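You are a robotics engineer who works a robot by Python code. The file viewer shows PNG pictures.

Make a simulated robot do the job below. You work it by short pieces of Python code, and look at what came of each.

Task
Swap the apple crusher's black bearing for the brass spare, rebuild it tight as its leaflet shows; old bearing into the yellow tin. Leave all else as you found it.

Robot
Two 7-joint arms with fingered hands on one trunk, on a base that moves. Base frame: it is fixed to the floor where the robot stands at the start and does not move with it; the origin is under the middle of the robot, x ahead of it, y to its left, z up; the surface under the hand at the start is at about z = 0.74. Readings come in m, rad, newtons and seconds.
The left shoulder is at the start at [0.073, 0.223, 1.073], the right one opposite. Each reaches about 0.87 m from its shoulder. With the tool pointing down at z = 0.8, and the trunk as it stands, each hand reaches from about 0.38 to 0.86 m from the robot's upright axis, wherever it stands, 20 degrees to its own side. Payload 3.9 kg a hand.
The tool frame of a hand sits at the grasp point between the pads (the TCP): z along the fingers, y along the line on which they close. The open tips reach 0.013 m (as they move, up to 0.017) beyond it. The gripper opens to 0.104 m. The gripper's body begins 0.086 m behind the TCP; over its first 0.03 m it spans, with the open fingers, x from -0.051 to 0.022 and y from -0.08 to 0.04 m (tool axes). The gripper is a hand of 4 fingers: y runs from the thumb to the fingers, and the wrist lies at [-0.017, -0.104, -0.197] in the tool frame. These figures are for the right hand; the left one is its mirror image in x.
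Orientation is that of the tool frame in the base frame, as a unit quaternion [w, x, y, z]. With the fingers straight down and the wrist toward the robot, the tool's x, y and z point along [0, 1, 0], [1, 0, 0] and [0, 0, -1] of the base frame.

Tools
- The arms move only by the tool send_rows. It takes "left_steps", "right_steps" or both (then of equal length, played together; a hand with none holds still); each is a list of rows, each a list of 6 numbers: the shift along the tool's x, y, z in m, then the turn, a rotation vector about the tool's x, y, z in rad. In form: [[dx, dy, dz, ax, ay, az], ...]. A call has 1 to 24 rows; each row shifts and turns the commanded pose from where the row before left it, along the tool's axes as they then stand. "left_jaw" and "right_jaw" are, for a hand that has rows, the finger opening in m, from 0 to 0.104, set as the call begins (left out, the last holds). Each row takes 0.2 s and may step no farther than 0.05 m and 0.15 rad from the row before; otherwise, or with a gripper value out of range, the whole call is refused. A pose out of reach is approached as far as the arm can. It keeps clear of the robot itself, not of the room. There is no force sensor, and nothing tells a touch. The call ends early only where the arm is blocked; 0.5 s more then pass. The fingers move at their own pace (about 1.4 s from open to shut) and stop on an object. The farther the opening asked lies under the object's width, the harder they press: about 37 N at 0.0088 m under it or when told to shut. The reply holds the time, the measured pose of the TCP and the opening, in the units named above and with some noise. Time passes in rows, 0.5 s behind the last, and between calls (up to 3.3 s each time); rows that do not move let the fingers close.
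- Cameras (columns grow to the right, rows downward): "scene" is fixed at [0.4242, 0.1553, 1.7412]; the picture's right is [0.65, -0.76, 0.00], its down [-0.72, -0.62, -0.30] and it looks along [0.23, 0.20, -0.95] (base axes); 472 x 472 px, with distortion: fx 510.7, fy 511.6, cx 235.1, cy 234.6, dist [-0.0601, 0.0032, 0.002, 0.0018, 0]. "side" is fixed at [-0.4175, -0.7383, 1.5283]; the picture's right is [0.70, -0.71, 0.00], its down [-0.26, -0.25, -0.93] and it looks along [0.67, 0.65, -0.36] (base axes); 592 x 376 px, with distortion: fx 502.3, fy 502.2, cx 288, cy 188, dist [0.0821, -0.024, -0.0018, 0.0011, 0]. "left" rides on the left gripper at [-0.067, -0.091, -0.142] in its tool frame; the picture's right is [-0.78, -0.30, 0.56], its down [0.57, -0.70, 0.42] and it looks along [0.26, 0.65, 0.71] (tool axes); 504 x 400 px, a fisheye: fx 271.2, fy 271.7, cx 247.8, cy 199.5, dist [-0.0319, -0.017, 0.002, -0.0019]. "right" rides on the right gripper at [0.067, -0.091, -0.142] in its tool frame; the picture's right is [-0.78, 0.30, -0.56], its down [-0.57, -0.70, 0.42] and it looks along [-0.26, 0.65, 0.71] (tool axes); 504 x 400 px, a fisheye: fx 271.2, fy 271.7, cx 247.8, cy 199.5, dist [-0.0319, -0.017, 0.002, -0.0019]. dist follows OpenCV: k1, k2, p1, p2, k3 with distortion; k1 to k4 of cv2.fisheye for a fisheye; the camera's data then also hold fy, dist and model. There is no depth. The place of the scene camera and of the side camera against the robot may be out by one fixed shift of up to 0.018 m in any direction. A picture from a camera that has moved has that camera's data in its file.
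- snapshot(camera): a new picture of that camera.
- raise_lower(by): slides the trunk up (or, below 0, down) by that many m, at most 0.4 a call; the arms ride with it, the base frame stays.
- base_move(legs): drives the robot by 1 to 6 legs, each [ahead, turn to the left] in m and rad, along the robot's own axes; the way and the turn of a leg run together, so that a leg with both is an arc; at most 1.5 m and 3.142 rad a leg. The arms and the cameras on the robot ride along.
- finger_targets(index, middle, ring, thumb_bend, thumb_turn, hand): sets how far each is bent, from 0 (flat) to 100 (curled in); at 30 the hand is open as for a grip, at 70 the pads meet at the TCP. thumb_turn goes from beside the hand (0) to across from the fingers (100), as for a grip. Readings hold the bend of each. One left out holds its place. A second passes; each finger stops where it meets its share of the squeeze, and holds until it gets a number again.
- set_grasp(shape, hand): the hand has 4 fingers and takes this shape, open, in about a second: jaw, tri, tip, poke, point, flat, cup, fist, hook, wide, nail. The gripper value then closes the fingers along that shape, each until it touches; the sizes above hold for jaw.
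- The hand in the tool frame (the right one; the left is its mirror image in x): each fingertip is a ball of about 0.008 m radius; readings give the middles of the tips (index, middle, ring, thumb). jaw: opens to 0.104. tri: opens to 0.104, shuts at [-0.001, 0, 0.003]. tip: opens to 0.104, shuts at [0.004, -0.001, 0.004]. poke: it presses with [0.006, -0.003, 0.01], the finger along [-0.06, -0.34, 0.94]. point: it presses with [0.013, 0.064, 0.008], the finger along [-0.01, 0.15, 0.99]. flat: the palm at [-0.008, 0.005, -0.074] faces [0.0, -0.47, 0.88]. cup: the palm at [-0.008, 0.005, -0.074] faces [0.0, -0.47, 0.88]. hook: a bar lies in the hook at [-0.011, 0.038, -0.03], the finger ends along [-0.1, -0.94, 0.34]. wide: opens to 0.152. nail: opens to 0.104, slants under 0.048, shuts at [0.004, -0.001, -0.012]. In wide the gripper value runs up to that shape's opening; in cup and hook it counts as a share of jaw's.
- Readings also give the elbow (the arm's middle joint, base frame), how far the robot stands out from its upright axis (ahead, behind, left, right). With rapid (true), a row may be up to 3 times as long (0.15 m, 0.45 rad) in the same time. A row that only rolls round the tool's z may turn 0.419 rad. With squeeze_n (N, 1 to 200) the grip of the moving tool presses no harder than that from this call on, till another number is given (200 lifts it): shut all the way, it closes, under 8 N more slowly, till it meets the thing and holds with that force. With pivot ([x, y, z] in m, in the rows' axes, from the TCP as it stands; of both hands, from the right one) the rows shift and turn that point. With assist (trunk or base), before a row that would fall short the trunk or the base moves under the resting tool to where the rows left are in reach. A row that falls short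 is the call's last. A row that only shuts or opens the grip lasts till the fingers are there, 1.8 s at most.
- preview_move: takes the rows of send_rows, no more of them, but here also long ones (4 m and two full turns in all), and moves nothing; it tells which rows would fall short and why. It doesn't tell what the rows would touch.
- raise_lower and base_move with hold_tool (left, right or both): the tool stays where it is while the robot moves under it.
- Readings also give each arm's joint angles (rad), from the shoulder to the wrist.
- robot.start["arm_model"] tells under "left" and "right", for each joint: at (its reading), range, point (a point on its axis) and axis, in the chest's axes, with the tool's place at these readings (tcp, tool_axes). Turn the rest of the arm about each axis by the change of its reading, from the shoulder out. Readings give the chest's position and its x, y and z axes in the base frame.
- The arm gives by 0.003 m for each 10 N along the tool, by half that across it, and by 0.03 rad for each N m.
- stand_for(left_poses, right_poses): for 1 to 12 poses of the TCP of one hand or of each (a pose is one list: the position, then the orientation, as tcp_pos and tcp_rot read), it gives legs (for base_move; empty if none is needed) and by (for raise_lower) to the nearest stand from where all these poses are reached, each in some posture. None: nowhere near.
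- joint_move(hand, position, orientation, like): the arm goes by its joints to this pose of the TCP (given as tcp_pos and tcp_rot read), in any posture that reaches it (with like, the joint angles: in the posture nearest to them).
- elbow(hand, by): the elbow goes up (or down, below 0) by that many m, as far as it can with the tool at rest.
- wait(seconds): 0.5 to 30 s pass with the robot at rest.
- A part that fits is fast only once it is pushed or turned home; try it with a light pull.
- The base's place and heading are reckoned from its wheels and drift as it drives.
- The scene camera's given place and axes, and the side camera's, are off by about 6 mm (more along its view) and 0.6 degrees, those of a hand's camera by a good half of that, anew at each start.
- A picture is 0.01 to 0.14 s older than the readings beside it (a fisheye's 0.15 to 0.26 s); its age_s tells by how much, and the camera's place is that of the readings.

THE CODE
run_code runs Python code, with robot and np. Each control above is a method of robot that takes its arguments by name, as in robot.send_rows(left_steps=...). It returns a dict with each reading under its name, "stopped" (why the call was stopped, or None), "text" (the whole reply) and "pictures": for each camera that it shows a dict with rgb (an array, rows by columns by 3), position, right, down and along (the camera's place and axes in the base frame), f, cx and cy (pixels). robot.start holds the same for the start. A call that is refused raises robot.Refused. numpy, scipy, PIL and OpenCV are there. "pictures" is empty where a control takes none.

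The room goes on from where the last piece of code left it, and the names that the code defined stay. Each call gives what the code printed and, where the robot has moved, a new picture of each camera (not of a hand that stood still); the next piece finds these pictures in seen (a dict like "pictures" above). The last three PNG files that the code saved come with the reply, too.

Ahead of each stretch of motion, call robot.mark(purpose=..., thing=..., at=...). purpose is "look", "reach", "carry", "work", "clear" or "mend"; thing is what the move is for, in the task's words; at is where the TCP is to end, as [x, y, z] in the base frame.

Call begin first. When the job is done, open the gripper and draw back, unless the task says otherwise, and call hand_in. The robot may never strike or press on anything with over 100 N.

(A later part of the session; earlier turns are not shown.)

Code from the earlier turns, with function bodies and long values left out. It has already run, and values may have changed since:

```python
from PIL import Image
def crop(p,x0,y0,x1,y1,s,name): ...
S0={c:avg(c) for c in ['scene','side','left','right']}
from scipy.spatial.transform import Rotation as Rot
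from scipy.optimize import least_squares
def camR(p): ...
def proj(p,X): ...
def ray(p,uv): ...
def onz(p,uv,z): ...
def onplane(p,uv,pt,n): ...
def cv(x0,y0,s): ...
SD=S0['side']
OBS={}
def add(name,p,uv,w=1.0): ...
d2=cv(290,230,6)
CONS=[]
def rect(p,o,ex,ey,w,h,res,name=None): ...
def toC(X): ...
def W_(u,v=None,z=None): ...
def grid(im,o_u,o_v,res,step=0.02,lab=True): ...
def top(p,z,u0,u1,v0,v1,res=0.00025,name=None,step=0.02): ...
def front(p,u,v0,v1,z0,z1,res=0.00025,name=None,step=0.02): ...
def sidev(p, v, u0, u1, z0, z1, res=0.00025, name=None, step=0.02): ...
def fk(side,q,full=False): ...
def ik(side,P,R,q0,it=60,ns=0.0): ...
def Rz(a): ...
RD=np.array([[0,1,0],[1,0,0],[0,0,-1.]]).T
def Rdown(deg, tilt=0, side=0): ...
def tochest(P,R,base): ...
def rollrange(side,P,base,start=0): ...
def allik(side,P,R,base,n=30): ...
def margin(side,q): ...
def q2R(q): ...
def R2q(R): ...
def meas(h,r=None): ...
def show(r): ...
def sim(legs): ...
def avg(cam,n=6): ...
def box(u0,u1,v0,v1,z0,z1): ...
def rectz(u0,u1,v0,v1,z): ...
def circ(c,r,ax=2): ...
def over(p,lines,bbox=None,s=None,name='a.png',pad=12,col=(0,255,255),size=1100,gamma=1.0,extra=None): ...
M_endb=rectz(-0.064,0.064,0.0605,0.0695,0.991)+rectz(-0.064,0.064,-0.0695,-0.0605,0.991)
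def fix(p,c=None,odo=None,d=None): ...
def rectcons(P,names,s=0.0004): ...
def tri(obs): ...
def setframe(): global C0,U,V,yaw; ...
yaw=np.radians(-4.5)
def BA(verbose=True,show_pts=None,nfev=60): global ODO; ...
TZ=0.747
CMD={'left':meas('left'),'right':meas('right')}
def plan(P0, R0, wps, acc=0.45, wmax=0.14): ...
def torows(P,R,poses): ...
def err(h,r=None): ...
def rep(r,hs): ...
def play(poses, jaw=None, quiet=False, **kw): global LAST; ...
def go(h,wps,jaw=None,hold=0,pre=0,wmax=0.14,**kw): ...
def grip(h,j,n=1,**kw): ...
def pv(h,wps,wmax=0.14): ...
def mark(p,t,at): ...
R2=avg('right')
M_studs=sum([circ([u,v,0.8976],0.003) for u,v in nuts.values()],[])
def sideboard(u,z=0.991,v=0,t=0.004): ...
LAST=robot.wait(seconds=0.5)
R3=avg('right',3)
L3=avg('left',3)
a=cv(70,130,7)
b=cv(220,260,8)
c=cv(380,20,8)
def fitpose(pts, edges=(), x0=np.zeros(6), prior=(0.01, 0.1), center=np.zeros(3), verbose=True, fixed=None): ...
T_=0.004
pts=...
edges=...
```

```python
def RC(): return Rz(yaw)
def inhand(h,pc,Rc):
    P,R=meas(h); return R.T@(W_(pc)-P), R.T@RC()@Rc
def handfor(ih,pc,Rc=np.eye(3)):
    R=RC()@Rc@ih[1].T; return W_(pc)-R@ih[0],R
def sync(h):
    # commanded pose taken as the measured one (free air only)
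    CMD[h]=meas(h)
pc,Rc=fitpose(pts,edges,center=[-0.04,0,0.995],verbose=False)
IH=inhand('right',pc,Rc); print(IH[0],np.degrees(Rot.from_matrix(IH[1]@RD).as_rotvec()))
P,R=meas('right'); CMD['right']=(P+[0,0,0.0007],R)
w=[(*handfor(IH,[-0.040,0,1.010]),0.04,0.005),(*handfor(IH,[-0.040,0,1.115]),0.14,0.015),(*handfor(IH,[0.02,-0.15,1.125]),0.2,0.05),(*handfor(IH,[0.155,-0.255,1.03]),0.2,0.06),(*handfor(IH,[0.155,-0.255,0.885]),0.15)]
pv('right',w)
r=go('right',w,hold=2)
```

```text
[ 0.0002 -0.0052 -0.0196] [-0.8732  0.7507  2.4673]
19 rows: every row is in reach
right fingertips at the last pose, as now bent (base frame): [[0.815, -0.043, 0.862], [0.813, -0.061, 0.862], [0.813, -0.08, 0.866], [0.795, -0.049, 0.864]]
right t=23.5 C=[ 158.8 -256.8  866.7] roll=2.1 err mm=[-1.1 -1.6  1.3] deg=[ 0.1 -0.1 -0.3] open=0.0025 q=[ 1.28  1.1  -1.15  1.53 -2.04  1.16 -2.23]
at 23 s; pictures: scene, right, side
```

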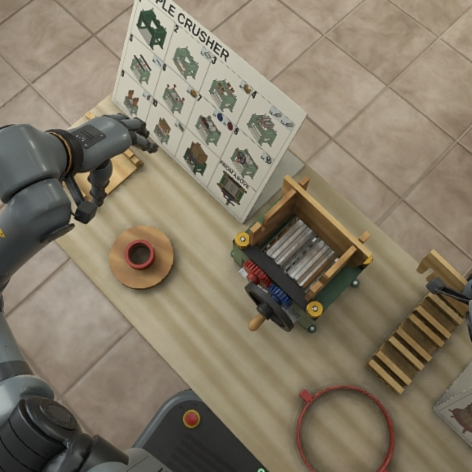

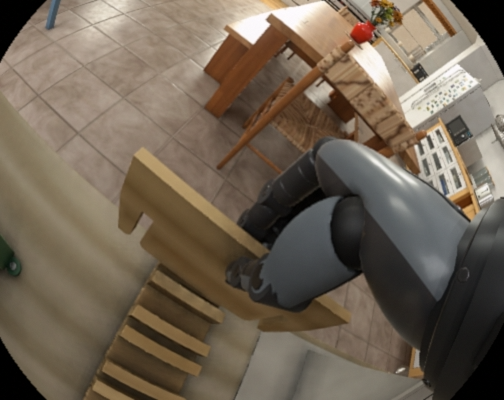

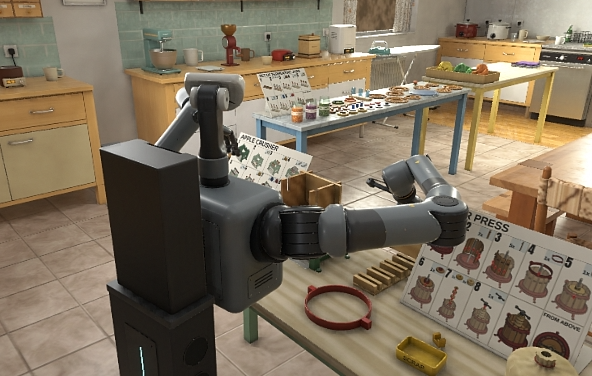

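```python
R4=avg('right',4); N4=avg('scene',4)
def tfl(lines,pc,Rc): return [np.array(pc)+l@Rc.T for l in lines]
def objpose(h,ih):
    P,R=meas(h); return toC(P+R@ih[0]), RC().T@R@ih[1]
RACKU=[-0.0257,0.0347,0.0951,0.1555]
def rack(us=RACKU,z=0.771):
    o=[]
    for u in us: o+=rectz(u-0.0165,u-0.0065,-0.304,-0.224,z)+rectz(u+0.0065,u+0.0165,-0.304,-0.224,z)
    return o
bl=tfl(sideboard(0,0),*objpose('right',IH))
over(R4,bl,extra=rack(),bbox=(80,135,360,400),s=4,name='a.png'); over(N4,bl,extra=rack(),bbox=(355,235,472,400),s=7,name='b.png'); crop(R4,80,190,290,400,6,'c.png')
```

```text
a.png right cv(80,135,4)
b.png scene cv(355,235,7)
at 23 s; pictures: a.png, b.png, c.png
```

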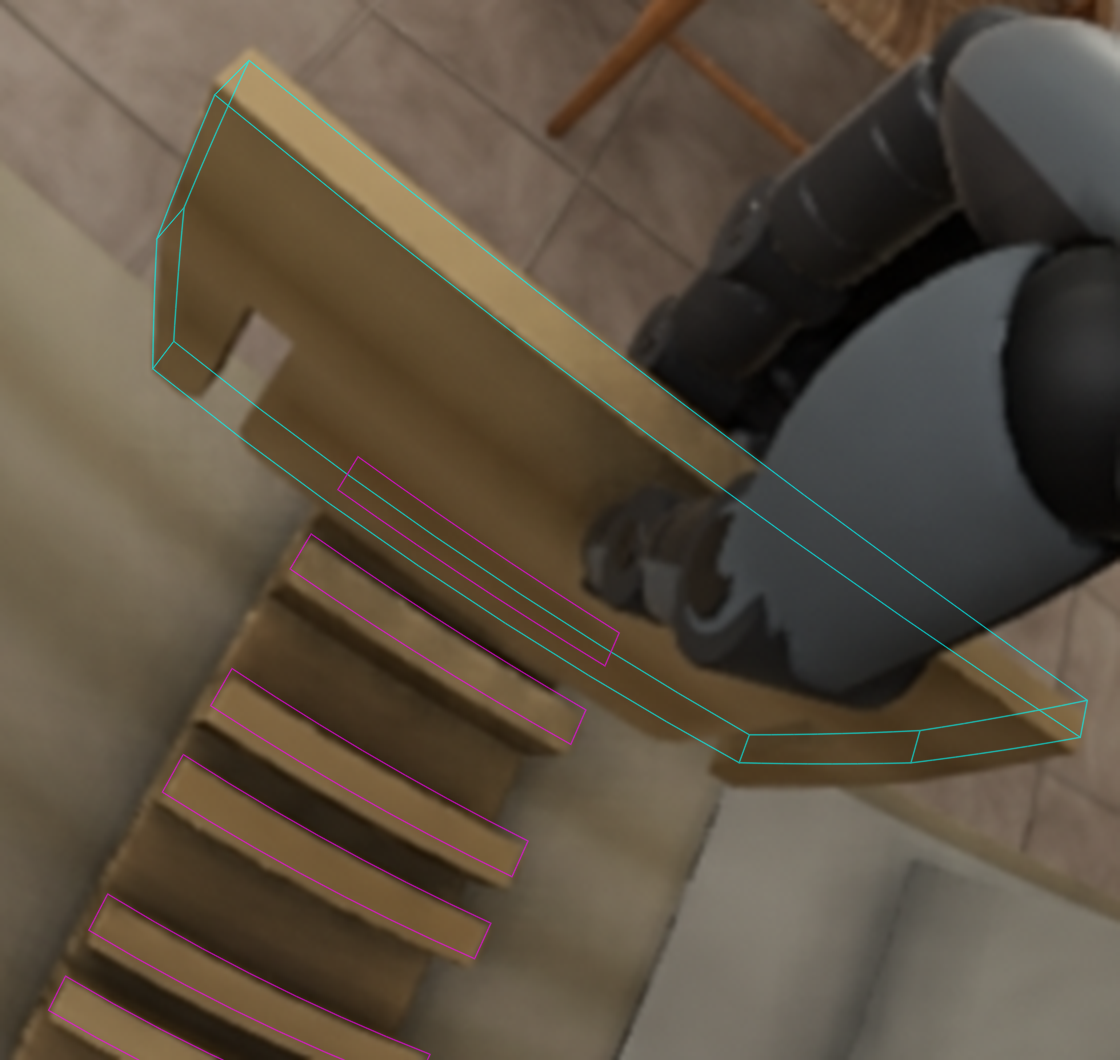

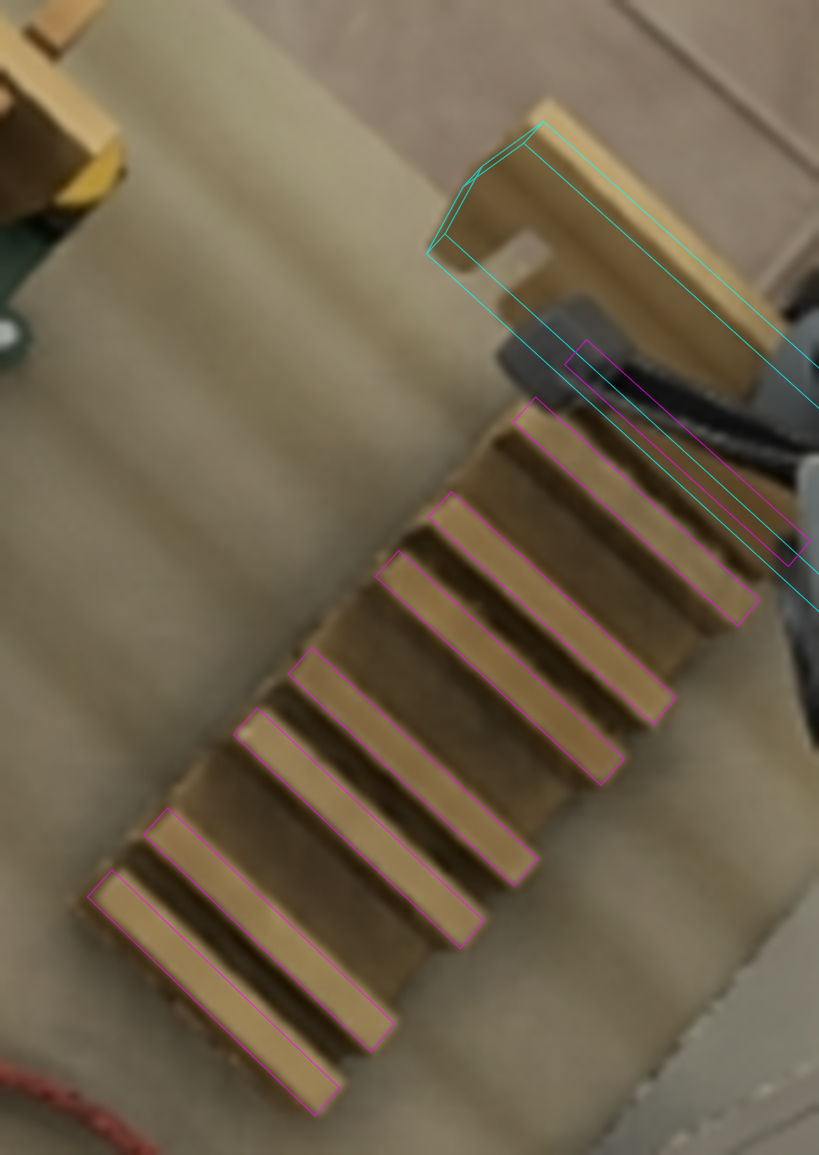

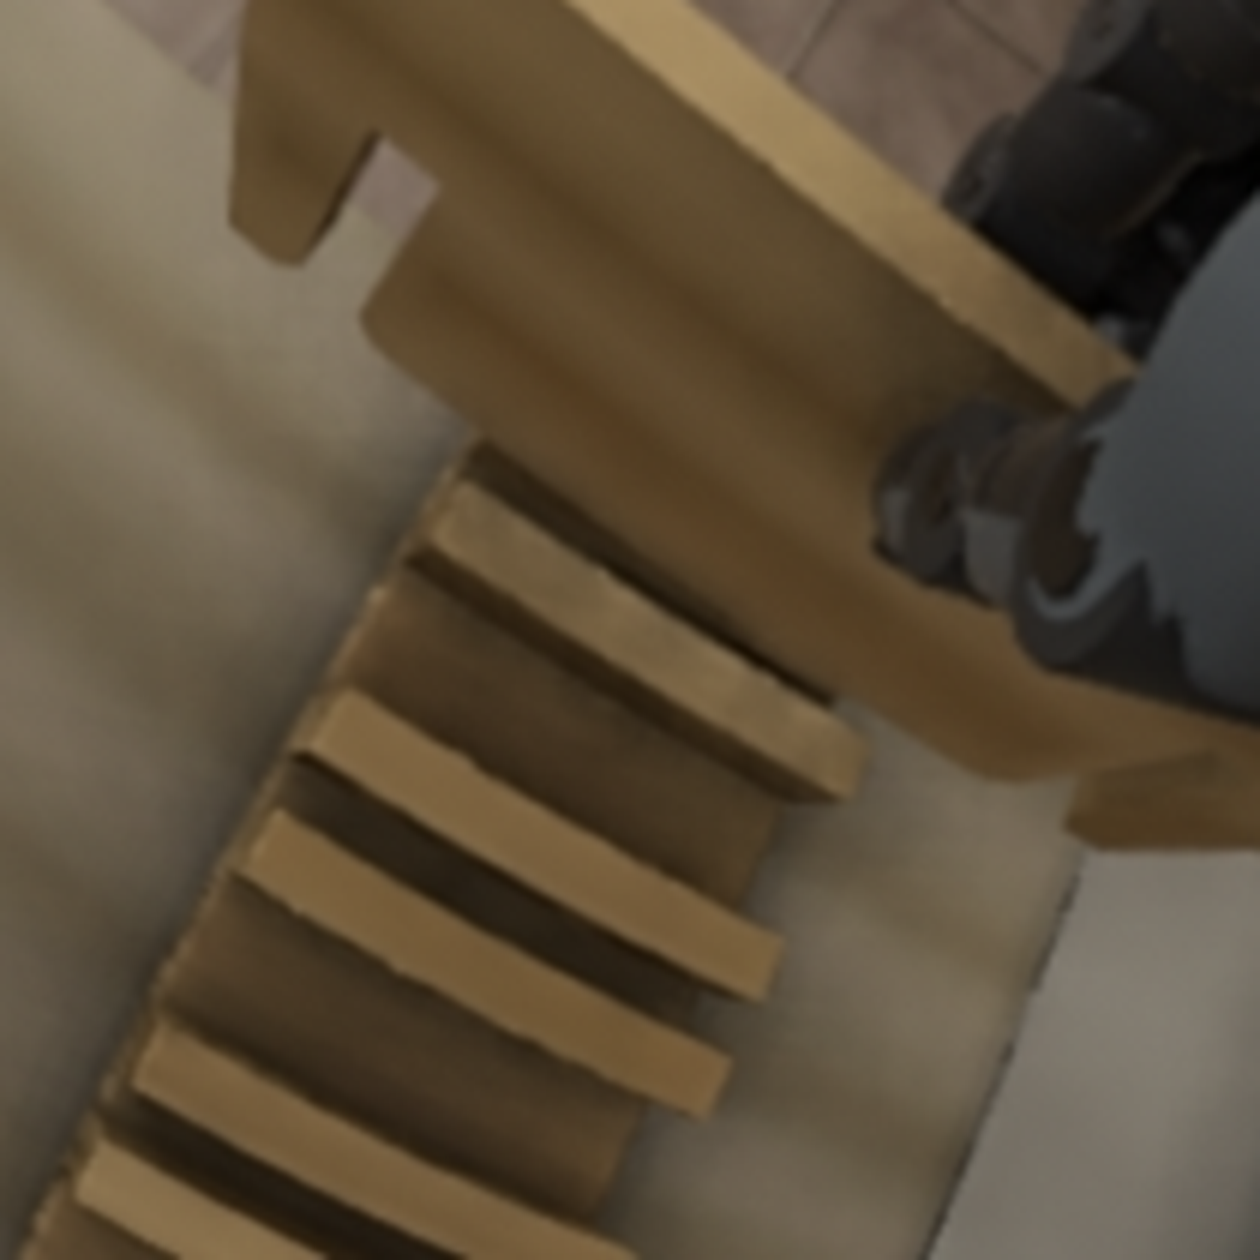

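```python
a=cv(80,135,4); b=cv(355,235,7); c=cv(80,190,6)
add('rack_r7_R',R4,c(847,802))
for nm,uvr,uvs in [('r7L',(429,533),(511,420)),('r6L',(306,747),(429,516)),('r6R',(763,1004),(655,728)),('r5L',(239,872),(377,575)),('r5R',(708,1120),(602,787)),('r4L',(131,1084),(289,674))]:
    add('rack_'+nm,R4,c(*uvr)); add('rack_'+nm,N4,b(*uvs),0.7)
CONS.append(lambda P:[(P[k][2]-P['rack_nearL'][2])/0.0005 for k in ['rack_r7L','rack_r6L','rack_r6R','rack_r5L','rack_r5R','rack_r4L','rack_r7_R','rack_nearR']])
PT=BA(); setframe()
for k in PT:
    if 'rack' in k or 'stud' in k: print(k,(toC(PT[k])*1000).round(1))
pts=[(R4,a(213,82),[-T_,0.091,0]),(R4,a(248,46),[T_,0.091,0]),(R4,a(1075,750),[-T_,-0.091,0]),(R4,c(229,222),[-T_,0.082,-0.095]),(R4,c(1092,850),[-T_,-0.082,-0.095]),(N4,b(527,117),[-T_,0.091,0]),(N4,b(549,95),[T_,0.091,0]),(N4,b(427,249),[-T_,0.082,-0.095])]
edges=[(R4,c(480,436),[-T_,0.091,-0.095],[-T_,-0.091,-0.095]),(R4,c(838,700),[-T_,0.091,-0.095],[-T_,-0.091,-0.095]),(R4,c(1060,398),[-T_,0.091,0],[-T_,-0.091,0]),(R4,c(1130,352),[T_,0.091,0],[T_,-0.091,0])]
pc,Rc=fitpose(pts,edges,center=objpose('right',IH)[0]); print('bottom',(pc+Rc@[0,0,-0.095])*1000)
IH2=inhand('right',pc,Rc); print(IH2[0],np.degrees(Rot.from_matrix(IH2[1]@RD).as_rotvec()))
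over(R4,tfl(sideboard(0,0),pc,Rc),extra=rack(),bbox=(80,135,360,400),s=4,name='a.png');
```

```text
cost 51.96253298891643 314 168 6
scene [-0.0019  0.0097 -0.0118  0.006   0.0058 -0.0039]
side [ 0.0009 -0.001  -0.0058  0.001  -0.0027  0.    ]
left [-0.0028  0.0007 -0.0007  0.0017 -0.0004 -0.001 ]
right [-0.0003  0.0003  0.0028 -0.0052  0.0012  0.0008]
odo [ 0.0019  0.0005 -0.0025]
left [ 0.0001 -0.     -0.0002  0.0004  0.0005 -0.0012]
right [-0.     -0.0006 -0.0002 -0.0001  0.0004  0.0002]
right [ 0.0004  0.0008  0.0006  0.0009 -0.0004  0.0002]
right [ 0.0003  0.0001 -0.0002  0.      0.0003  0.    ]
right [-0.0009  0.0001 -0.0003 -0.0007  0.0008  0.0002]
right [ 0.0002 -0.0004  0.0002 -0.0009 -0.0009 -0.0004]
studFR [-64.8 -85.8 896.9] [('sc', 0.2, 0.2), ('le', -0.0, -0.2), ('ri', -0.3, 0.0), ('si', -0.3, 0.0), ('ri', -0.1, -0.1), ('ri', 1.0, 0.8), ('ri', 0.1, -0.3)]
footFL [-65.3 106.8 749.8] [('sc', 1.4, -0.8), ('le', -0.1, 0.2), ('le', 0.4, 0.0)]
backboard_L_front [ 35.3  91.1 990.4] [('sc', -0.0, 0.1), ('le', 0.3, 1.4), ('le', 0.0, -0.7), ('ri', 0.0, -1.2)]
leaf_TR [ 138.7  138.9 1007.2] [('sc', -0.2, -0.3), ('le', -0.0, -0.2), ('si', 0.1, -0.0), ('le', 0.2, -0.1), ('ri', -0.6, 1.4)]
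frontboard_L_back [-36.2  90.9 990.8] [('ri', 0.1, -1.0), ('le', 0.3, 0.1), ('sc', -0.0, -0.2)]
C0 [0.6679 0.2185 0.    ] yaw -4.689809832072891
studFL [-63.7  85.7 896.8]
studFR [-63.6 -85.7 896.9]
rack_nearL [ -42.2 -224.2  771.2]
rack_farL [ 172.1 -225.5  771.2]
rack_farR [ 169.9 -303.8  773.9]
rack_r7_R [ 137.7 -303.7  771. ]
rack_nearR [ -41.9 -303.7  771.1]
studBL [ 63.5  85.7 896.8]
studBR [ 63.8 -85.7 897.1]
rack_r7L [ 138.9 -223.5  771.2]
rack_r6L [ 100.3 -223.7  771.2]
rack_r6R [ 100.2 -304.3  771.2]
rack_r5L [  78.2 -224.   771.2]
rack_r5R [  78.3 -304.   771.2]
rack_r4L [  40.2 -224.5  771.2]
pos [ 156.  -253.4  885.3] rot deg [-1.48  2.17 -3.11] sd [0.3 0.2 0.4] [0.2 0.2 0.2] res [ 0.2 -1.3  0.1  0.3 -0.5 -0.  -0.6  0.8  0.6  0.3 -0.   0.4 -0.2  0.7  0.1 -0.1 -0.1 -1.2 -0.8  1.7]
bottom [ 152.3364 -255.7677  790.396 ]
[ 0.0029 -0.0045 -0.0186] [ 1.4327 -0.7362  5.362 ]
a.png right cv(80,135,4)
at 23 s; pictures: a.png
```

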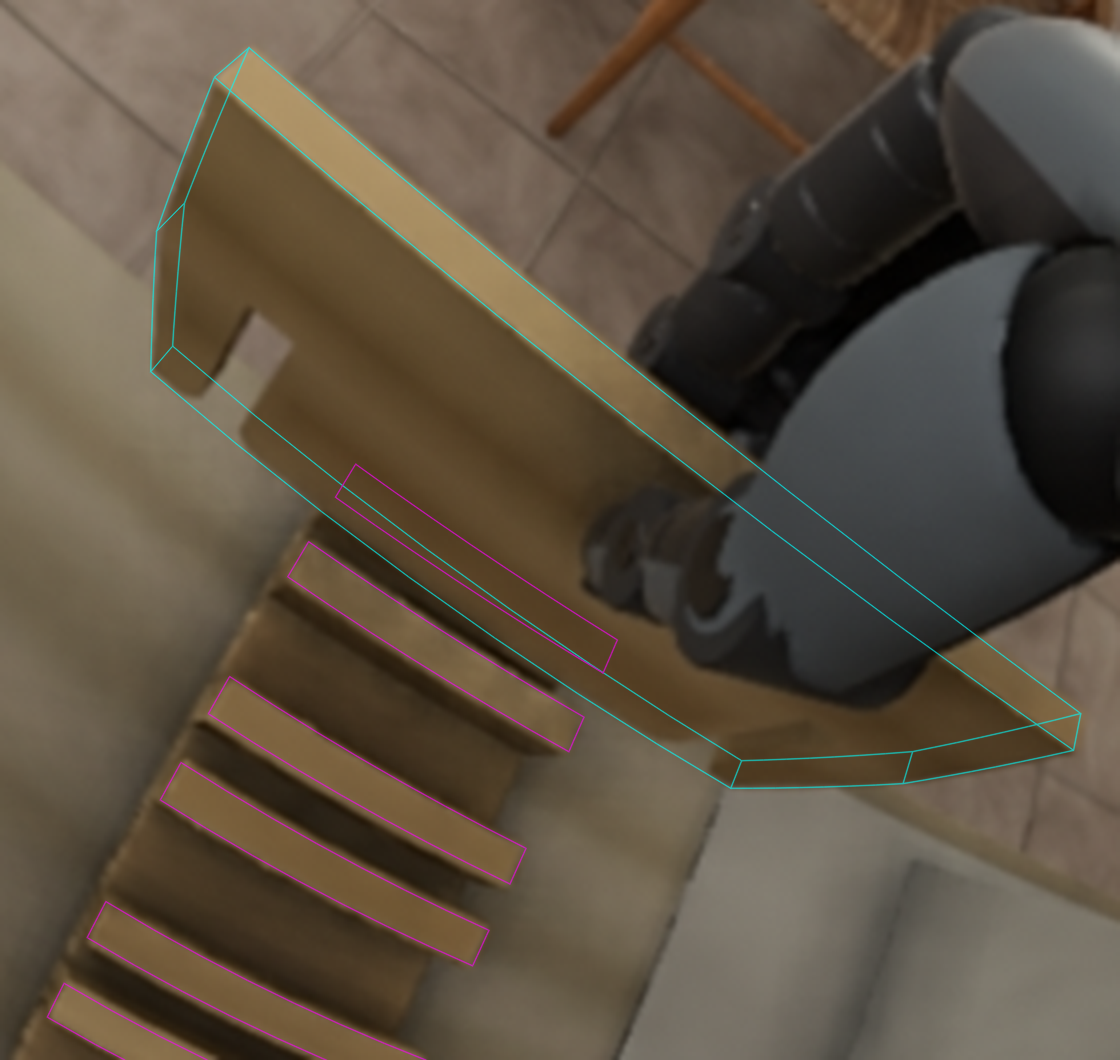

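```python
RACKU=[-0.026,0.0342,0.0943,0.1544]
IH=IH2; sync('right')
r=go('right',[(*handfor(IH,[0.1544,-0.255,0.873]),0.05,0.004),(*handfor(IH,[0.1544,-0.255,0.8465]),0.04)],hold=2)
R5=avg('right',3)
over(R5,tfl(sideboard(0,0),*objpose('right',IH)),extra=rack(RACKU),bbox=(80,135,360,400),s=4,name='a.png');
```

```text
right t=24.9 C=[ 159.1 -256.4  828.2] roll=5.5 err mm=[-0.5  0.7  0.2] deg=[0.1 0.  0.1] open=0.0025 q=[ 1.2   1.11 -1.17  1.56 -2.1   1.03 -2.23] 
a.png right cv(80,135,4)
at 25 s; pictures: scene, right, side, a.png
```

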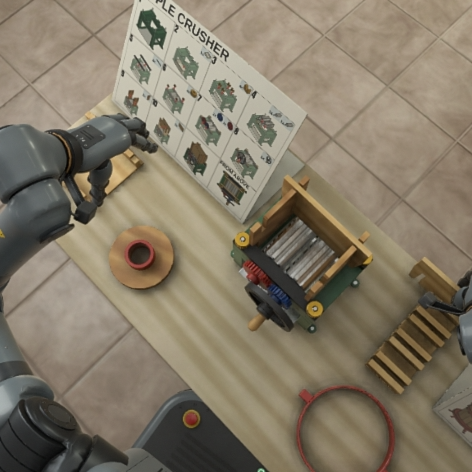

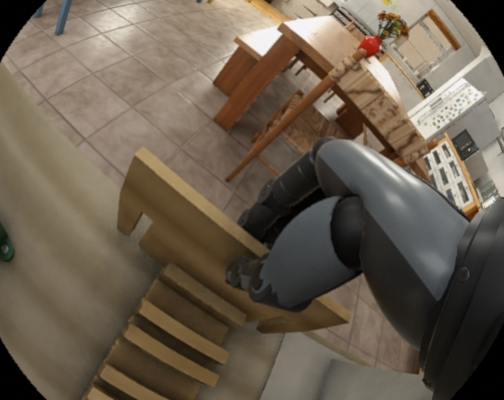

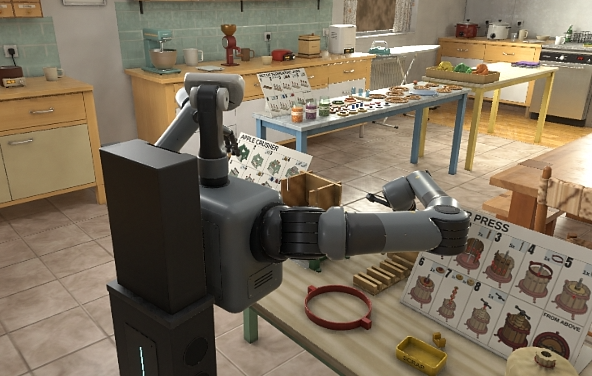

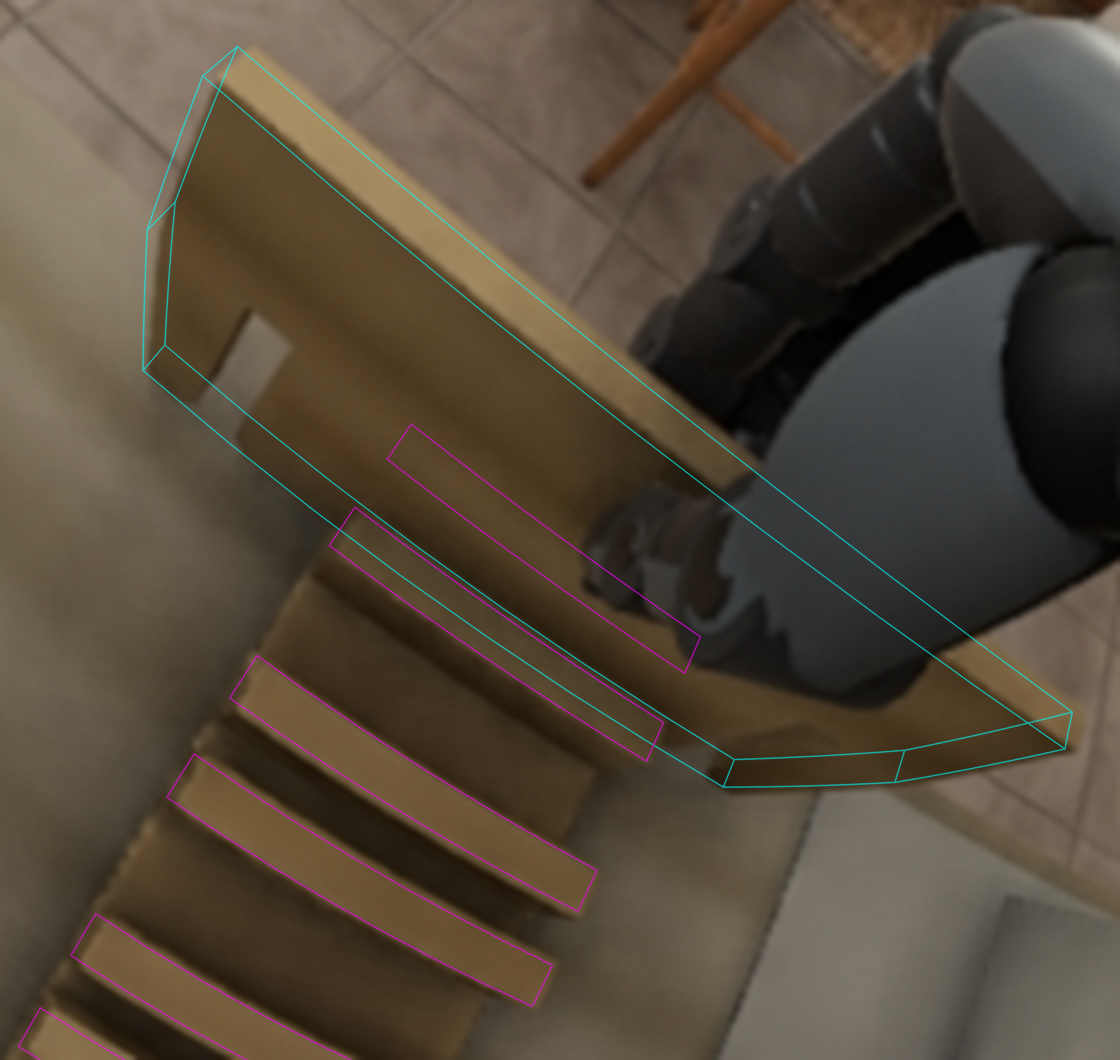

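```python
def camoff(h,p,r=None):
    P,R=meas(h,r); return R.T@(p['position']-P), camR(p)@R
def fkw(h,r=None):
    r=r or LAST; p,Rr=fk(h,r[h+'_joint angles']); A=np.array(r['chest axes']).T; return np.array(r['chest position'])+A@p, A@Rr
print(camoff('right',S0['right'],robot.start)[0],camoff('right',R5)[0], camoff('left',S0['left'],robot.start)[0])
print('fk-meas',(fkw('right')[0]-meas('right')[0])*1000, LAST['chest position'], LAST['robot x, y, heading'])
mark('clear','front side board of the hopper',W_(0.159,-0.256,0.88))
r=grip('right',0.036)
mark('reach','back side board of the hopper',W_(0.0445,-0.001,0.973))
P,R=CMD['right']
w=[(P+[0,0,0.06],None,0.15,0.02),(W_(0.10,-0.20,1.04),None,0.22,0.06),(W_(0.0435,-0.001,1.04),Rdown(4),0.22,0.025),(W_(0.0435,-0.001,0.973),None,0.1)]
r=go('right',w,hold=1)
R6=avg('right',3); L6=avg('left',2)
print(camoff('right',R6)[0],camoff('left',L6)[0],'fk-meas',(fkw('right')[0]-meas('right')[0])*1000, LAST['chest position'], LAST['robot x, y, heading'])
over(R6,sideboard(0.040,0.991),name='a.png',extra=M_studs+M_endb,pad=25); over(L6,sideboard(0.040,0.991),name='b.png',extra=M_studs+M_endb,pad=20);
```

```text
[ 0.0657 -0.09   -0.1431] [ 0.0654 -0.0903 -0.1436] [-0.0694 -0.0919 -0.143 ]
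fk-meas [ 0.6824 -0.3827  1.7551] [0.139, 0.075, 1.0728] [0.142, 0.0744, 0.083]
right t=26.5 C=[ 159.3 -256.8  826.9] roll=5.5 err mm=[-0.3  0.4 -1.1] deg=[0.1 0.  0.1] open=0.0354 q=[ 1.2   1.11 -1.17  1.56 -2.1   1.03 -2.23] 
right t=30.2 C=[ 42.5  -1.  971.2] roll=4.2 err mm=[-1.  -0.  -1.8] deg=[-0.2 -0.   0.2] open=0.0354 q=[ 1.69  0.54 -1.18  1.39 -2.03  1.53 -1.88] 
[ 0.0641 -0.0897 -0.1425] [-0.0685 -0.0896 -0.1436] fk-meas [ 0.4068 -0.5614  1.7254] [0.1393, 0.0751, 1.0728] [0.142, 0.0744, 0.083]
a.png right cv(92,117,3)
b.png left cv(343,0,7)
at 30 s; pictures: scene, right, side, a.png, b.png
```

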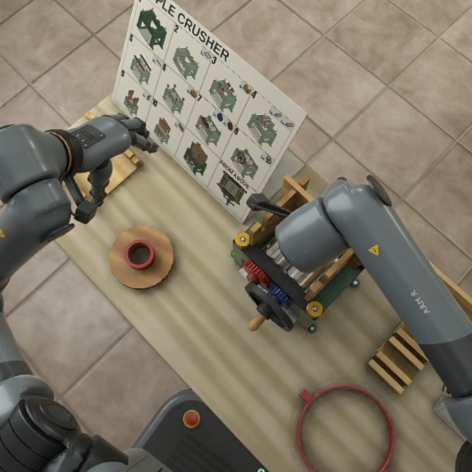

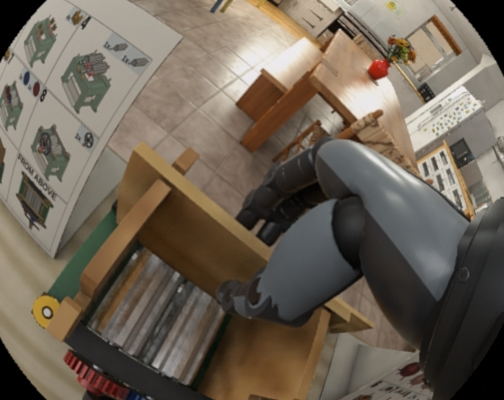

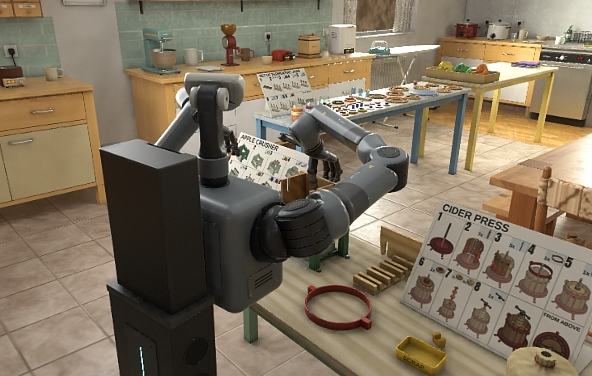

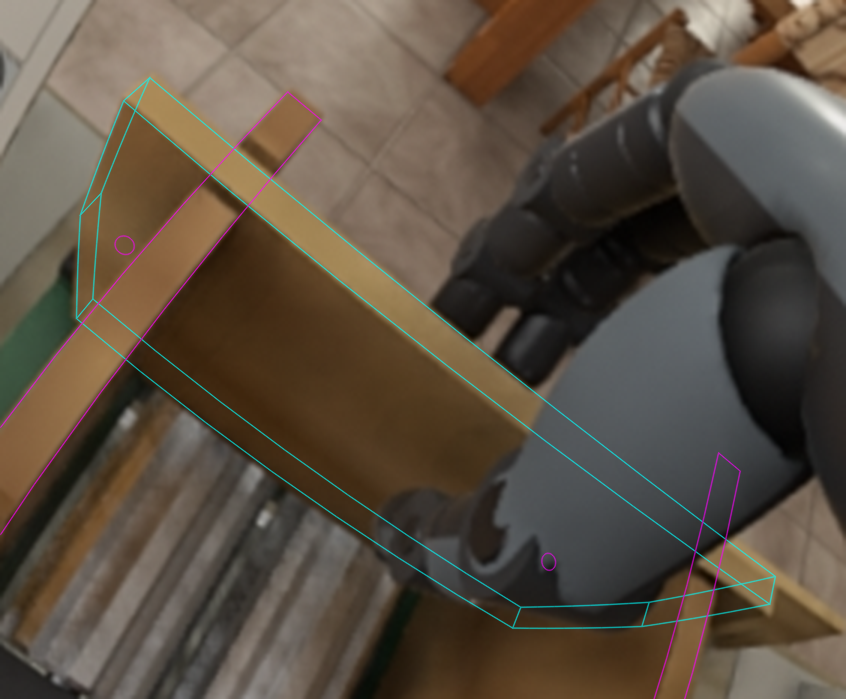

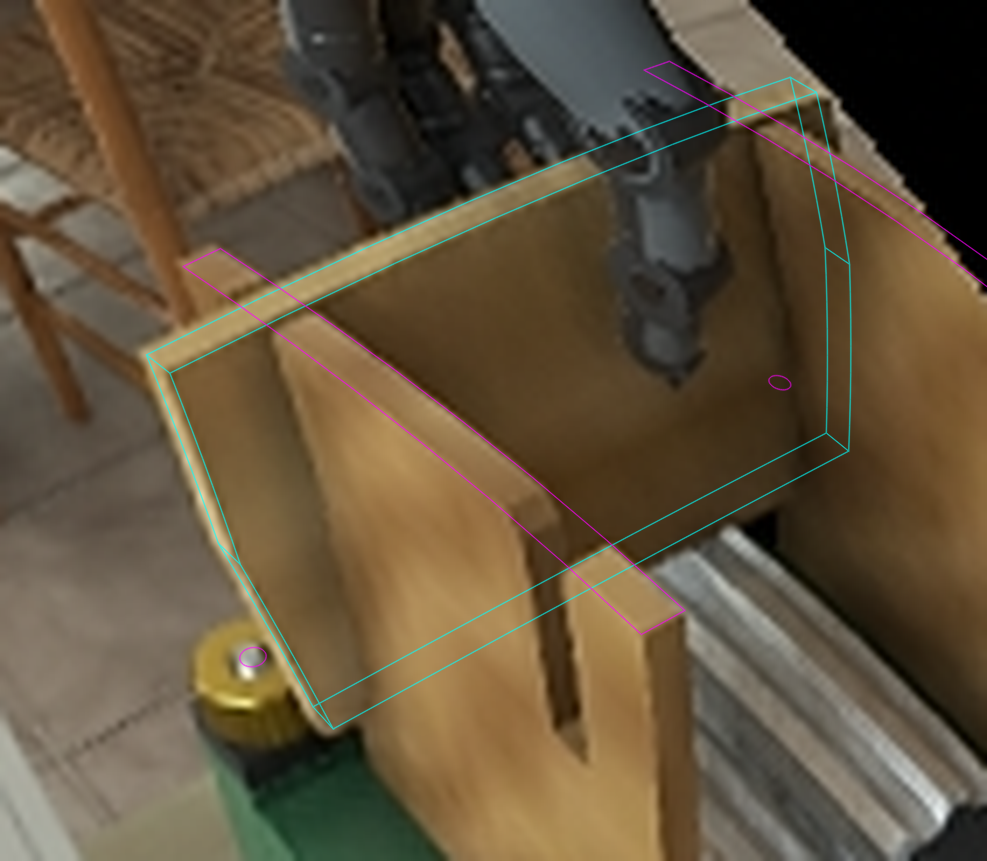

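```python
r=grip('right',0.0,squeeze_n=25); print(r['right_fingertips'])
mark('carry','back side board of the hopper',W_(0.098,-0.256,0.828))
IH=(np.array([0.001,-0.0045,-0.0195]),Rot.from_rotvec(np.radians([0,0,5.2])).as_matrix()@RD.T)
sync('right')
w=[(*handfor(IH,[0.040,0,1.003]),0.04,0.005),(*handfor(IH,[0.040,0,1.115]),0.14,0.015),(*handfor(IH,[0.06,-0.16,1.125]),0.2,0.05),(*handfor(IH,[0.0943,-0.255,1.04]),0.2,0.06),(*handfor(IH,[0.0943,-0.255,0.882]),0.15)]
r=go('right',w,hold=2)
R7=avg('right',3)
over(R7,tfl(sideboard(0,0),*objpose('right',IH)),extra=rack(RACKU),bbox=(80,135,360,400),s=4,name='a.png');
```

```text
right t=32.1 C=[ 42.7  -0.9 971.2] roll=4.2 err mm=[-0.8  0.1 -1.8] deg=[-0.2 -0.1  0.2] open=0.0047 q=[ 1.69  0.54 -1.18  1.39 -2.03  1.53 -1.88] 
[[0.0073, 0.0083, 0.0033], [-0.0106, 0.0063, 0.0035], [-0.0298, 0.0051, 0.0008], [-0.0003, -0.013, 0.0028]]
right t=36.5 C=[  98.9 -254.6  863. ] roll=5.3 err mm=[0.  0.9 0.5] deg=[0.  0.4 0.1] open=0.0015 q=[ 1.2   1.23 -1.11  1.8  -2.07  1.17 -2.14] 
a.png right cv(80,135,4)
at 37 s; pictures: scene, right, side, a.png
```

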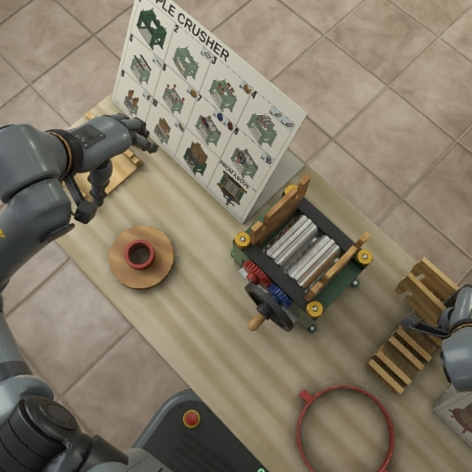

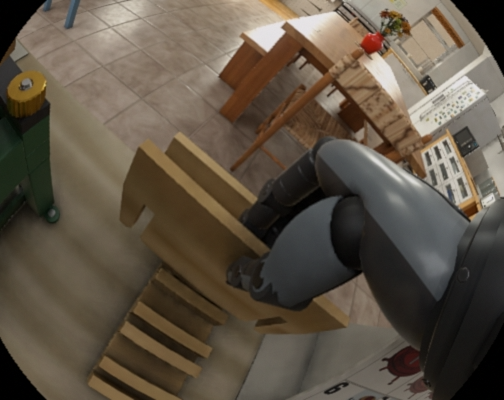

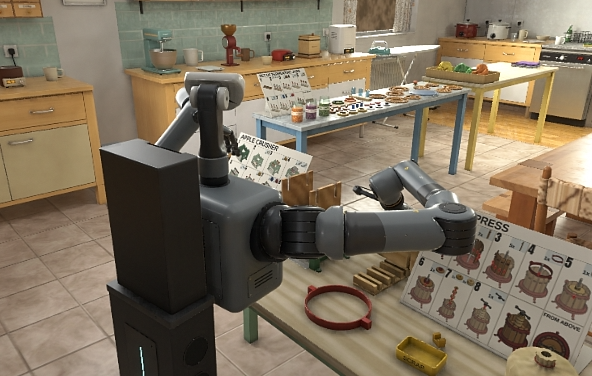

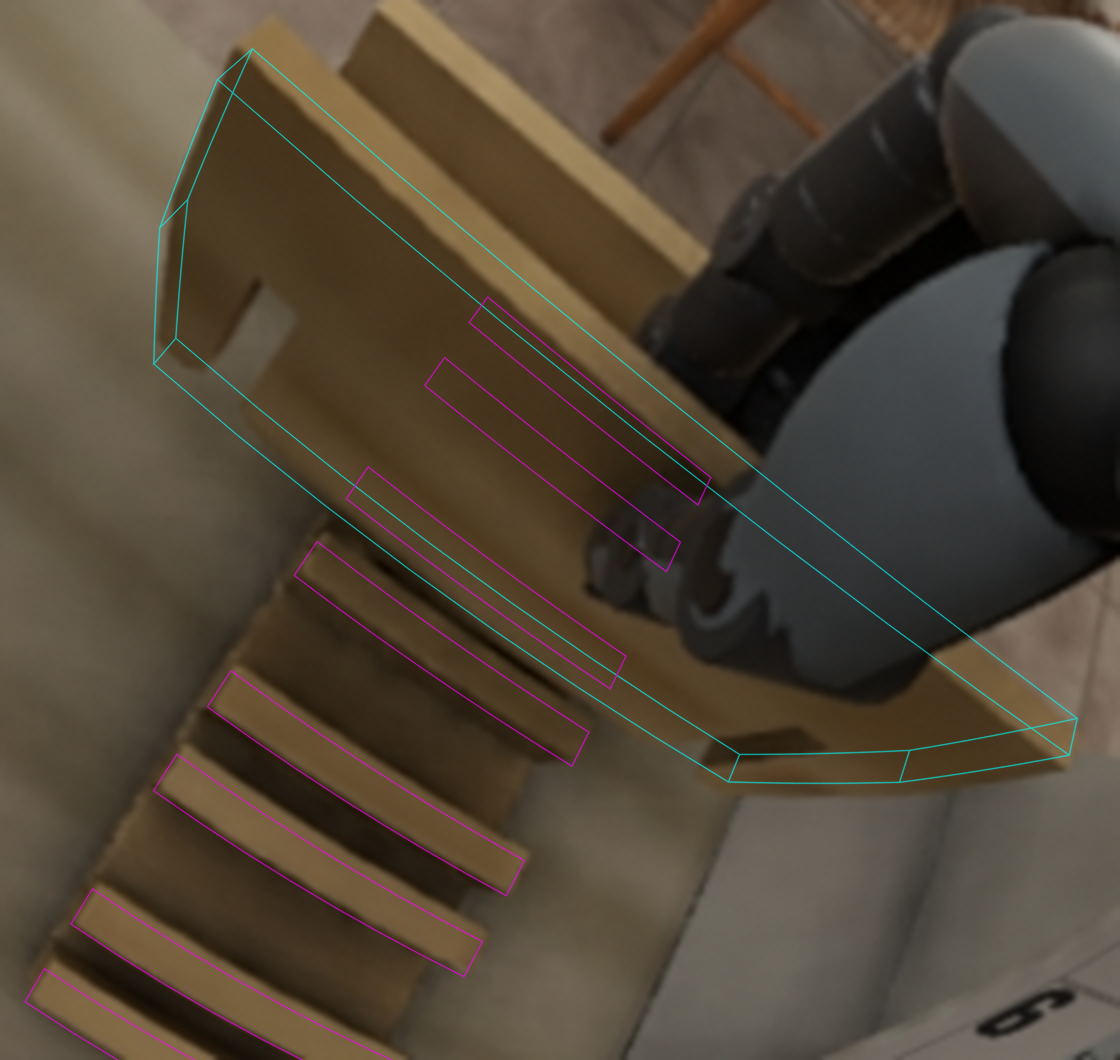

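```python
N7=avg('scene',3)
def cropg(p,x0,y0,x1,y1,s,name,g=0.7):
    im=np.array(Image.fromarray(p['rgb']).crop((x0,y0,x1,y1)).resize((int((x1-x0)*s),int((y1-y0)*s)),Image.LANCZOS)); im=(255*(im/255.)**g).astype(np.uint8); Image.fromarray(im).save(name); return cv(x0,y0,s)
a=cropg(R7,80,135,360,400,4,'a.png'); b=cropg(N7,370,245,472,370,9,'b.png')
```

```text
at 37 s; pictures: a.png, b.png
```

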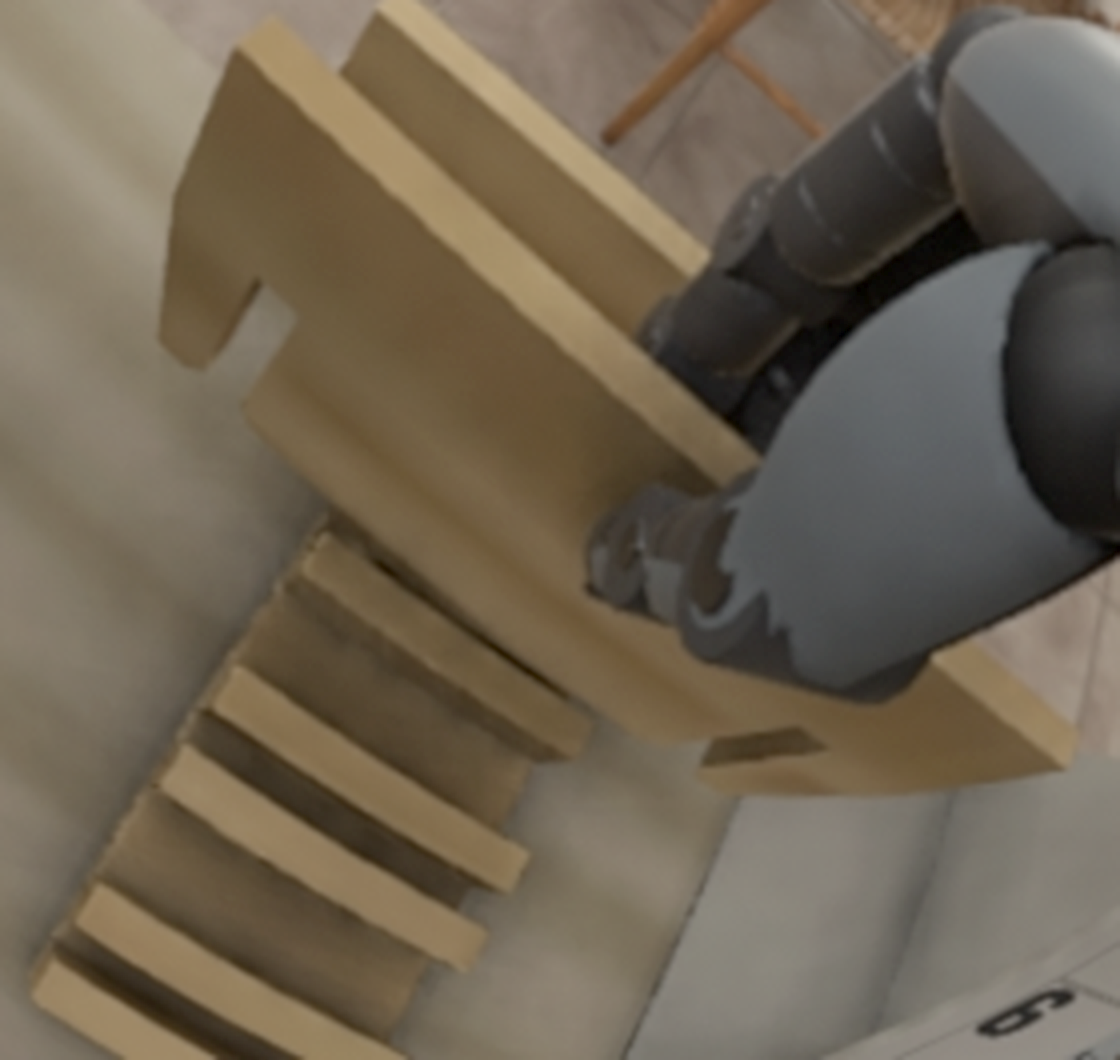

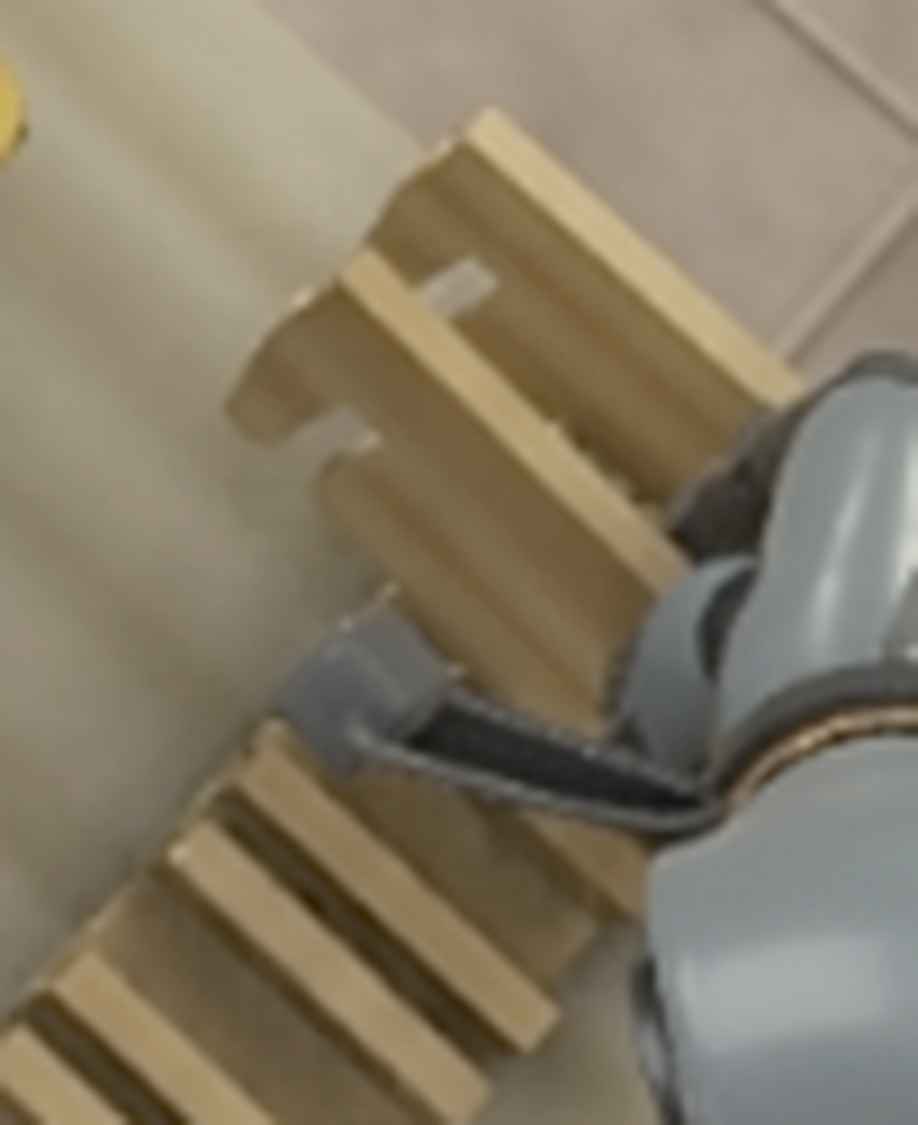

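```python
def reloc(p,obs,sp=0.0008,sr=0.0025):
    # obs: (uv, point in crusher frame): per-picture pose correction
    def f(d): return np.r_[np.concatenate([proj(fix(p,d=d),W_(X))[0]-uv for uv,X in obs])/0.4,d[:3]/sp,d[3:]/sr]
    s=least_squares(f,np.zeros(6),x_scale=0.01); p['d']=s.x; print('reloc',s.x,(s.fun[:-6]*0.4).round(1))
zr=0.7712
reloc(R7,[(a(210,704),[0.0402,-0.224,zr]),(a(513,895),[0.0402,-0.304,zr]),(a(532,853),[0.0502,-0.304,zr]),(a(158,781),[0.0182,-0.224,zr]),(a(467,974),[0.0182,-0.304,zr]),(a(73,921),[-0.020,-0.224,zr]),(a(29,997),[-0.042,-0.224,zr]),(a(576,762),[0.0783,-0.304,zr])])
pts=[(R7,a(235,49),[-T_,0.091,0]),(R7,a(272,14),[T_,0.091,0]),(R7,a(1067,769),[-T_,-0.091,0]),(R7,a(1079,731),[T_,-0.091,0]),(R7,a(159,342),[-T_,0.082,-0.095]),(R7,a(722,796),[-T_,-0.082,-0.095]),(N7,b(338,273),[-T_,0.091,0]),(N7,b(367,246),[T_,0.091,0]),(N7,b(224,407),[-T_,0.082,-0.095])]
edges=[(R7,a(332,507),[-T_,0.091,-0.095],[-T_,-0.091,-0.095]),(R7,a(560,686),[-T_,0.091,-0.095],[-T_,-0.091,-0.095]),(R7,a(715,484),[-T_,0.091,0],[-T_,-0.091,0]),(N7,b(655,597),[-T_,0.091,0],[-T_,-0.091,0])]
pc,Rc=fitpose(pts,edges,center=objpose('right',IH)[0]); print('bottom',(pc+Rc@[0,0,-0.095])*1000)
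IH=inhand('right',pc,Rc); print(IH[0],np.degrees(Rot.from_matrix(IH[1]@RD).as_rotvec()))
fitpose([(R7,a(380,9),[-T_,0.091,0]),(N7,b(464,134),[-T_,0.091,0]),(N7,b(490,105),[T_,0.091,0])],[(R7,a(690,278),[-T_,0.091,0],[-T_,-0.091,0]),(N7,b(775,408),[-T_,0.091,0],[-T_,-0.091,0])],center=[0.1544,-0.255,0.846],prior=([0.01,0.01,0.005],[0.002,0.1,0.05]))
```

```text
reloc [-0.0008  0.001   0.0001  0.0007  0.0024  0.0005] [ 0.1 -0.1 -0.7 -0.4 -0.9  1.2  0.2  0.7  0.6 -0.8  0.   0.2 -0.1 -0.1  0.5 -0.6]
pos [  94.1 -252.1  883. ] rot deg [-0.27  1.42 -3.04] sd [0.2 0.2 0.3] [0.2 0.1 0.2] res [-0.  -1.4 -0.3  0.8  0.   0.1 -0.7  0.4  0.2  0.7 -0.4  0.2 -0.2  0.7 -0.3  0.7 -0.3  1.1 -0.9 -0.4 -0.8 -0.1]
bottom [  91.7201 -252.4772  788.0055]
[ 0.003  -0.0047 -0.0199] [ 1.0188 -0.2567  8.382 ]
pos [ 155.6 -254.6  845.8] rot deg [ 0.    0.53 -0.21] sd [0.9 0.3 1.1] [0.1 5.3 0.4] res [-0.3  0.   0.4 -0.1  0.2  0.1 -0.1  0.1]
at 37 s; pictures: none, as the robot has not moved
```

```python
sync('right')
r=go('right',[(*handfor(IH,[0.0943,-0.255,0.873]),0.05,0.004),(*handfor(IH,[0.0943,-0.255,0.8465]),0.04)],hold=1)
R8=avg('right',2)
over(R8,tfl(sideboard(0,0),*objpose('right',IH)),extra=rack(RACKU),bbox=(80,115,360,400),s=4,name='a.png');
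print(toC(onz(fix(SD),d2(897,690),TZ)))
P,R=CMD['right']
wR=[(P+[0,0,0.09],None,0.15,0.04),(W_(-0.06,-0.34,0.95),Rdown(5),0.22,0.06),(W_(-0.10,-0.52,0.87),Rdown(0),0.2)]
pv('right',wR)
```

```text
right t=38.2 C=[ 101.2 -256.   833.2] roll=8.3 err mm=[1.5 1.2 6.6] deg=[ 0.3 -0.6 -0. ] open=0.0016 q=[ 1.14  1.23 -1.13  1.8  -2.13  1.07 -2.15] 
a.png right cv(80,115,4)
[-0.0868 -0.5376  0.747 ]
14 rows: every row is in reach
right fingertips at the last pose, as now bent (base frame): [[0.533, -0.285, 0.865], [0.529, -0.303, 0.864], [0.525, -0.322, 0.868], [0.514, -0.291, 0.865]]
at 38 s; pictures: scene, right, side, a.png
```

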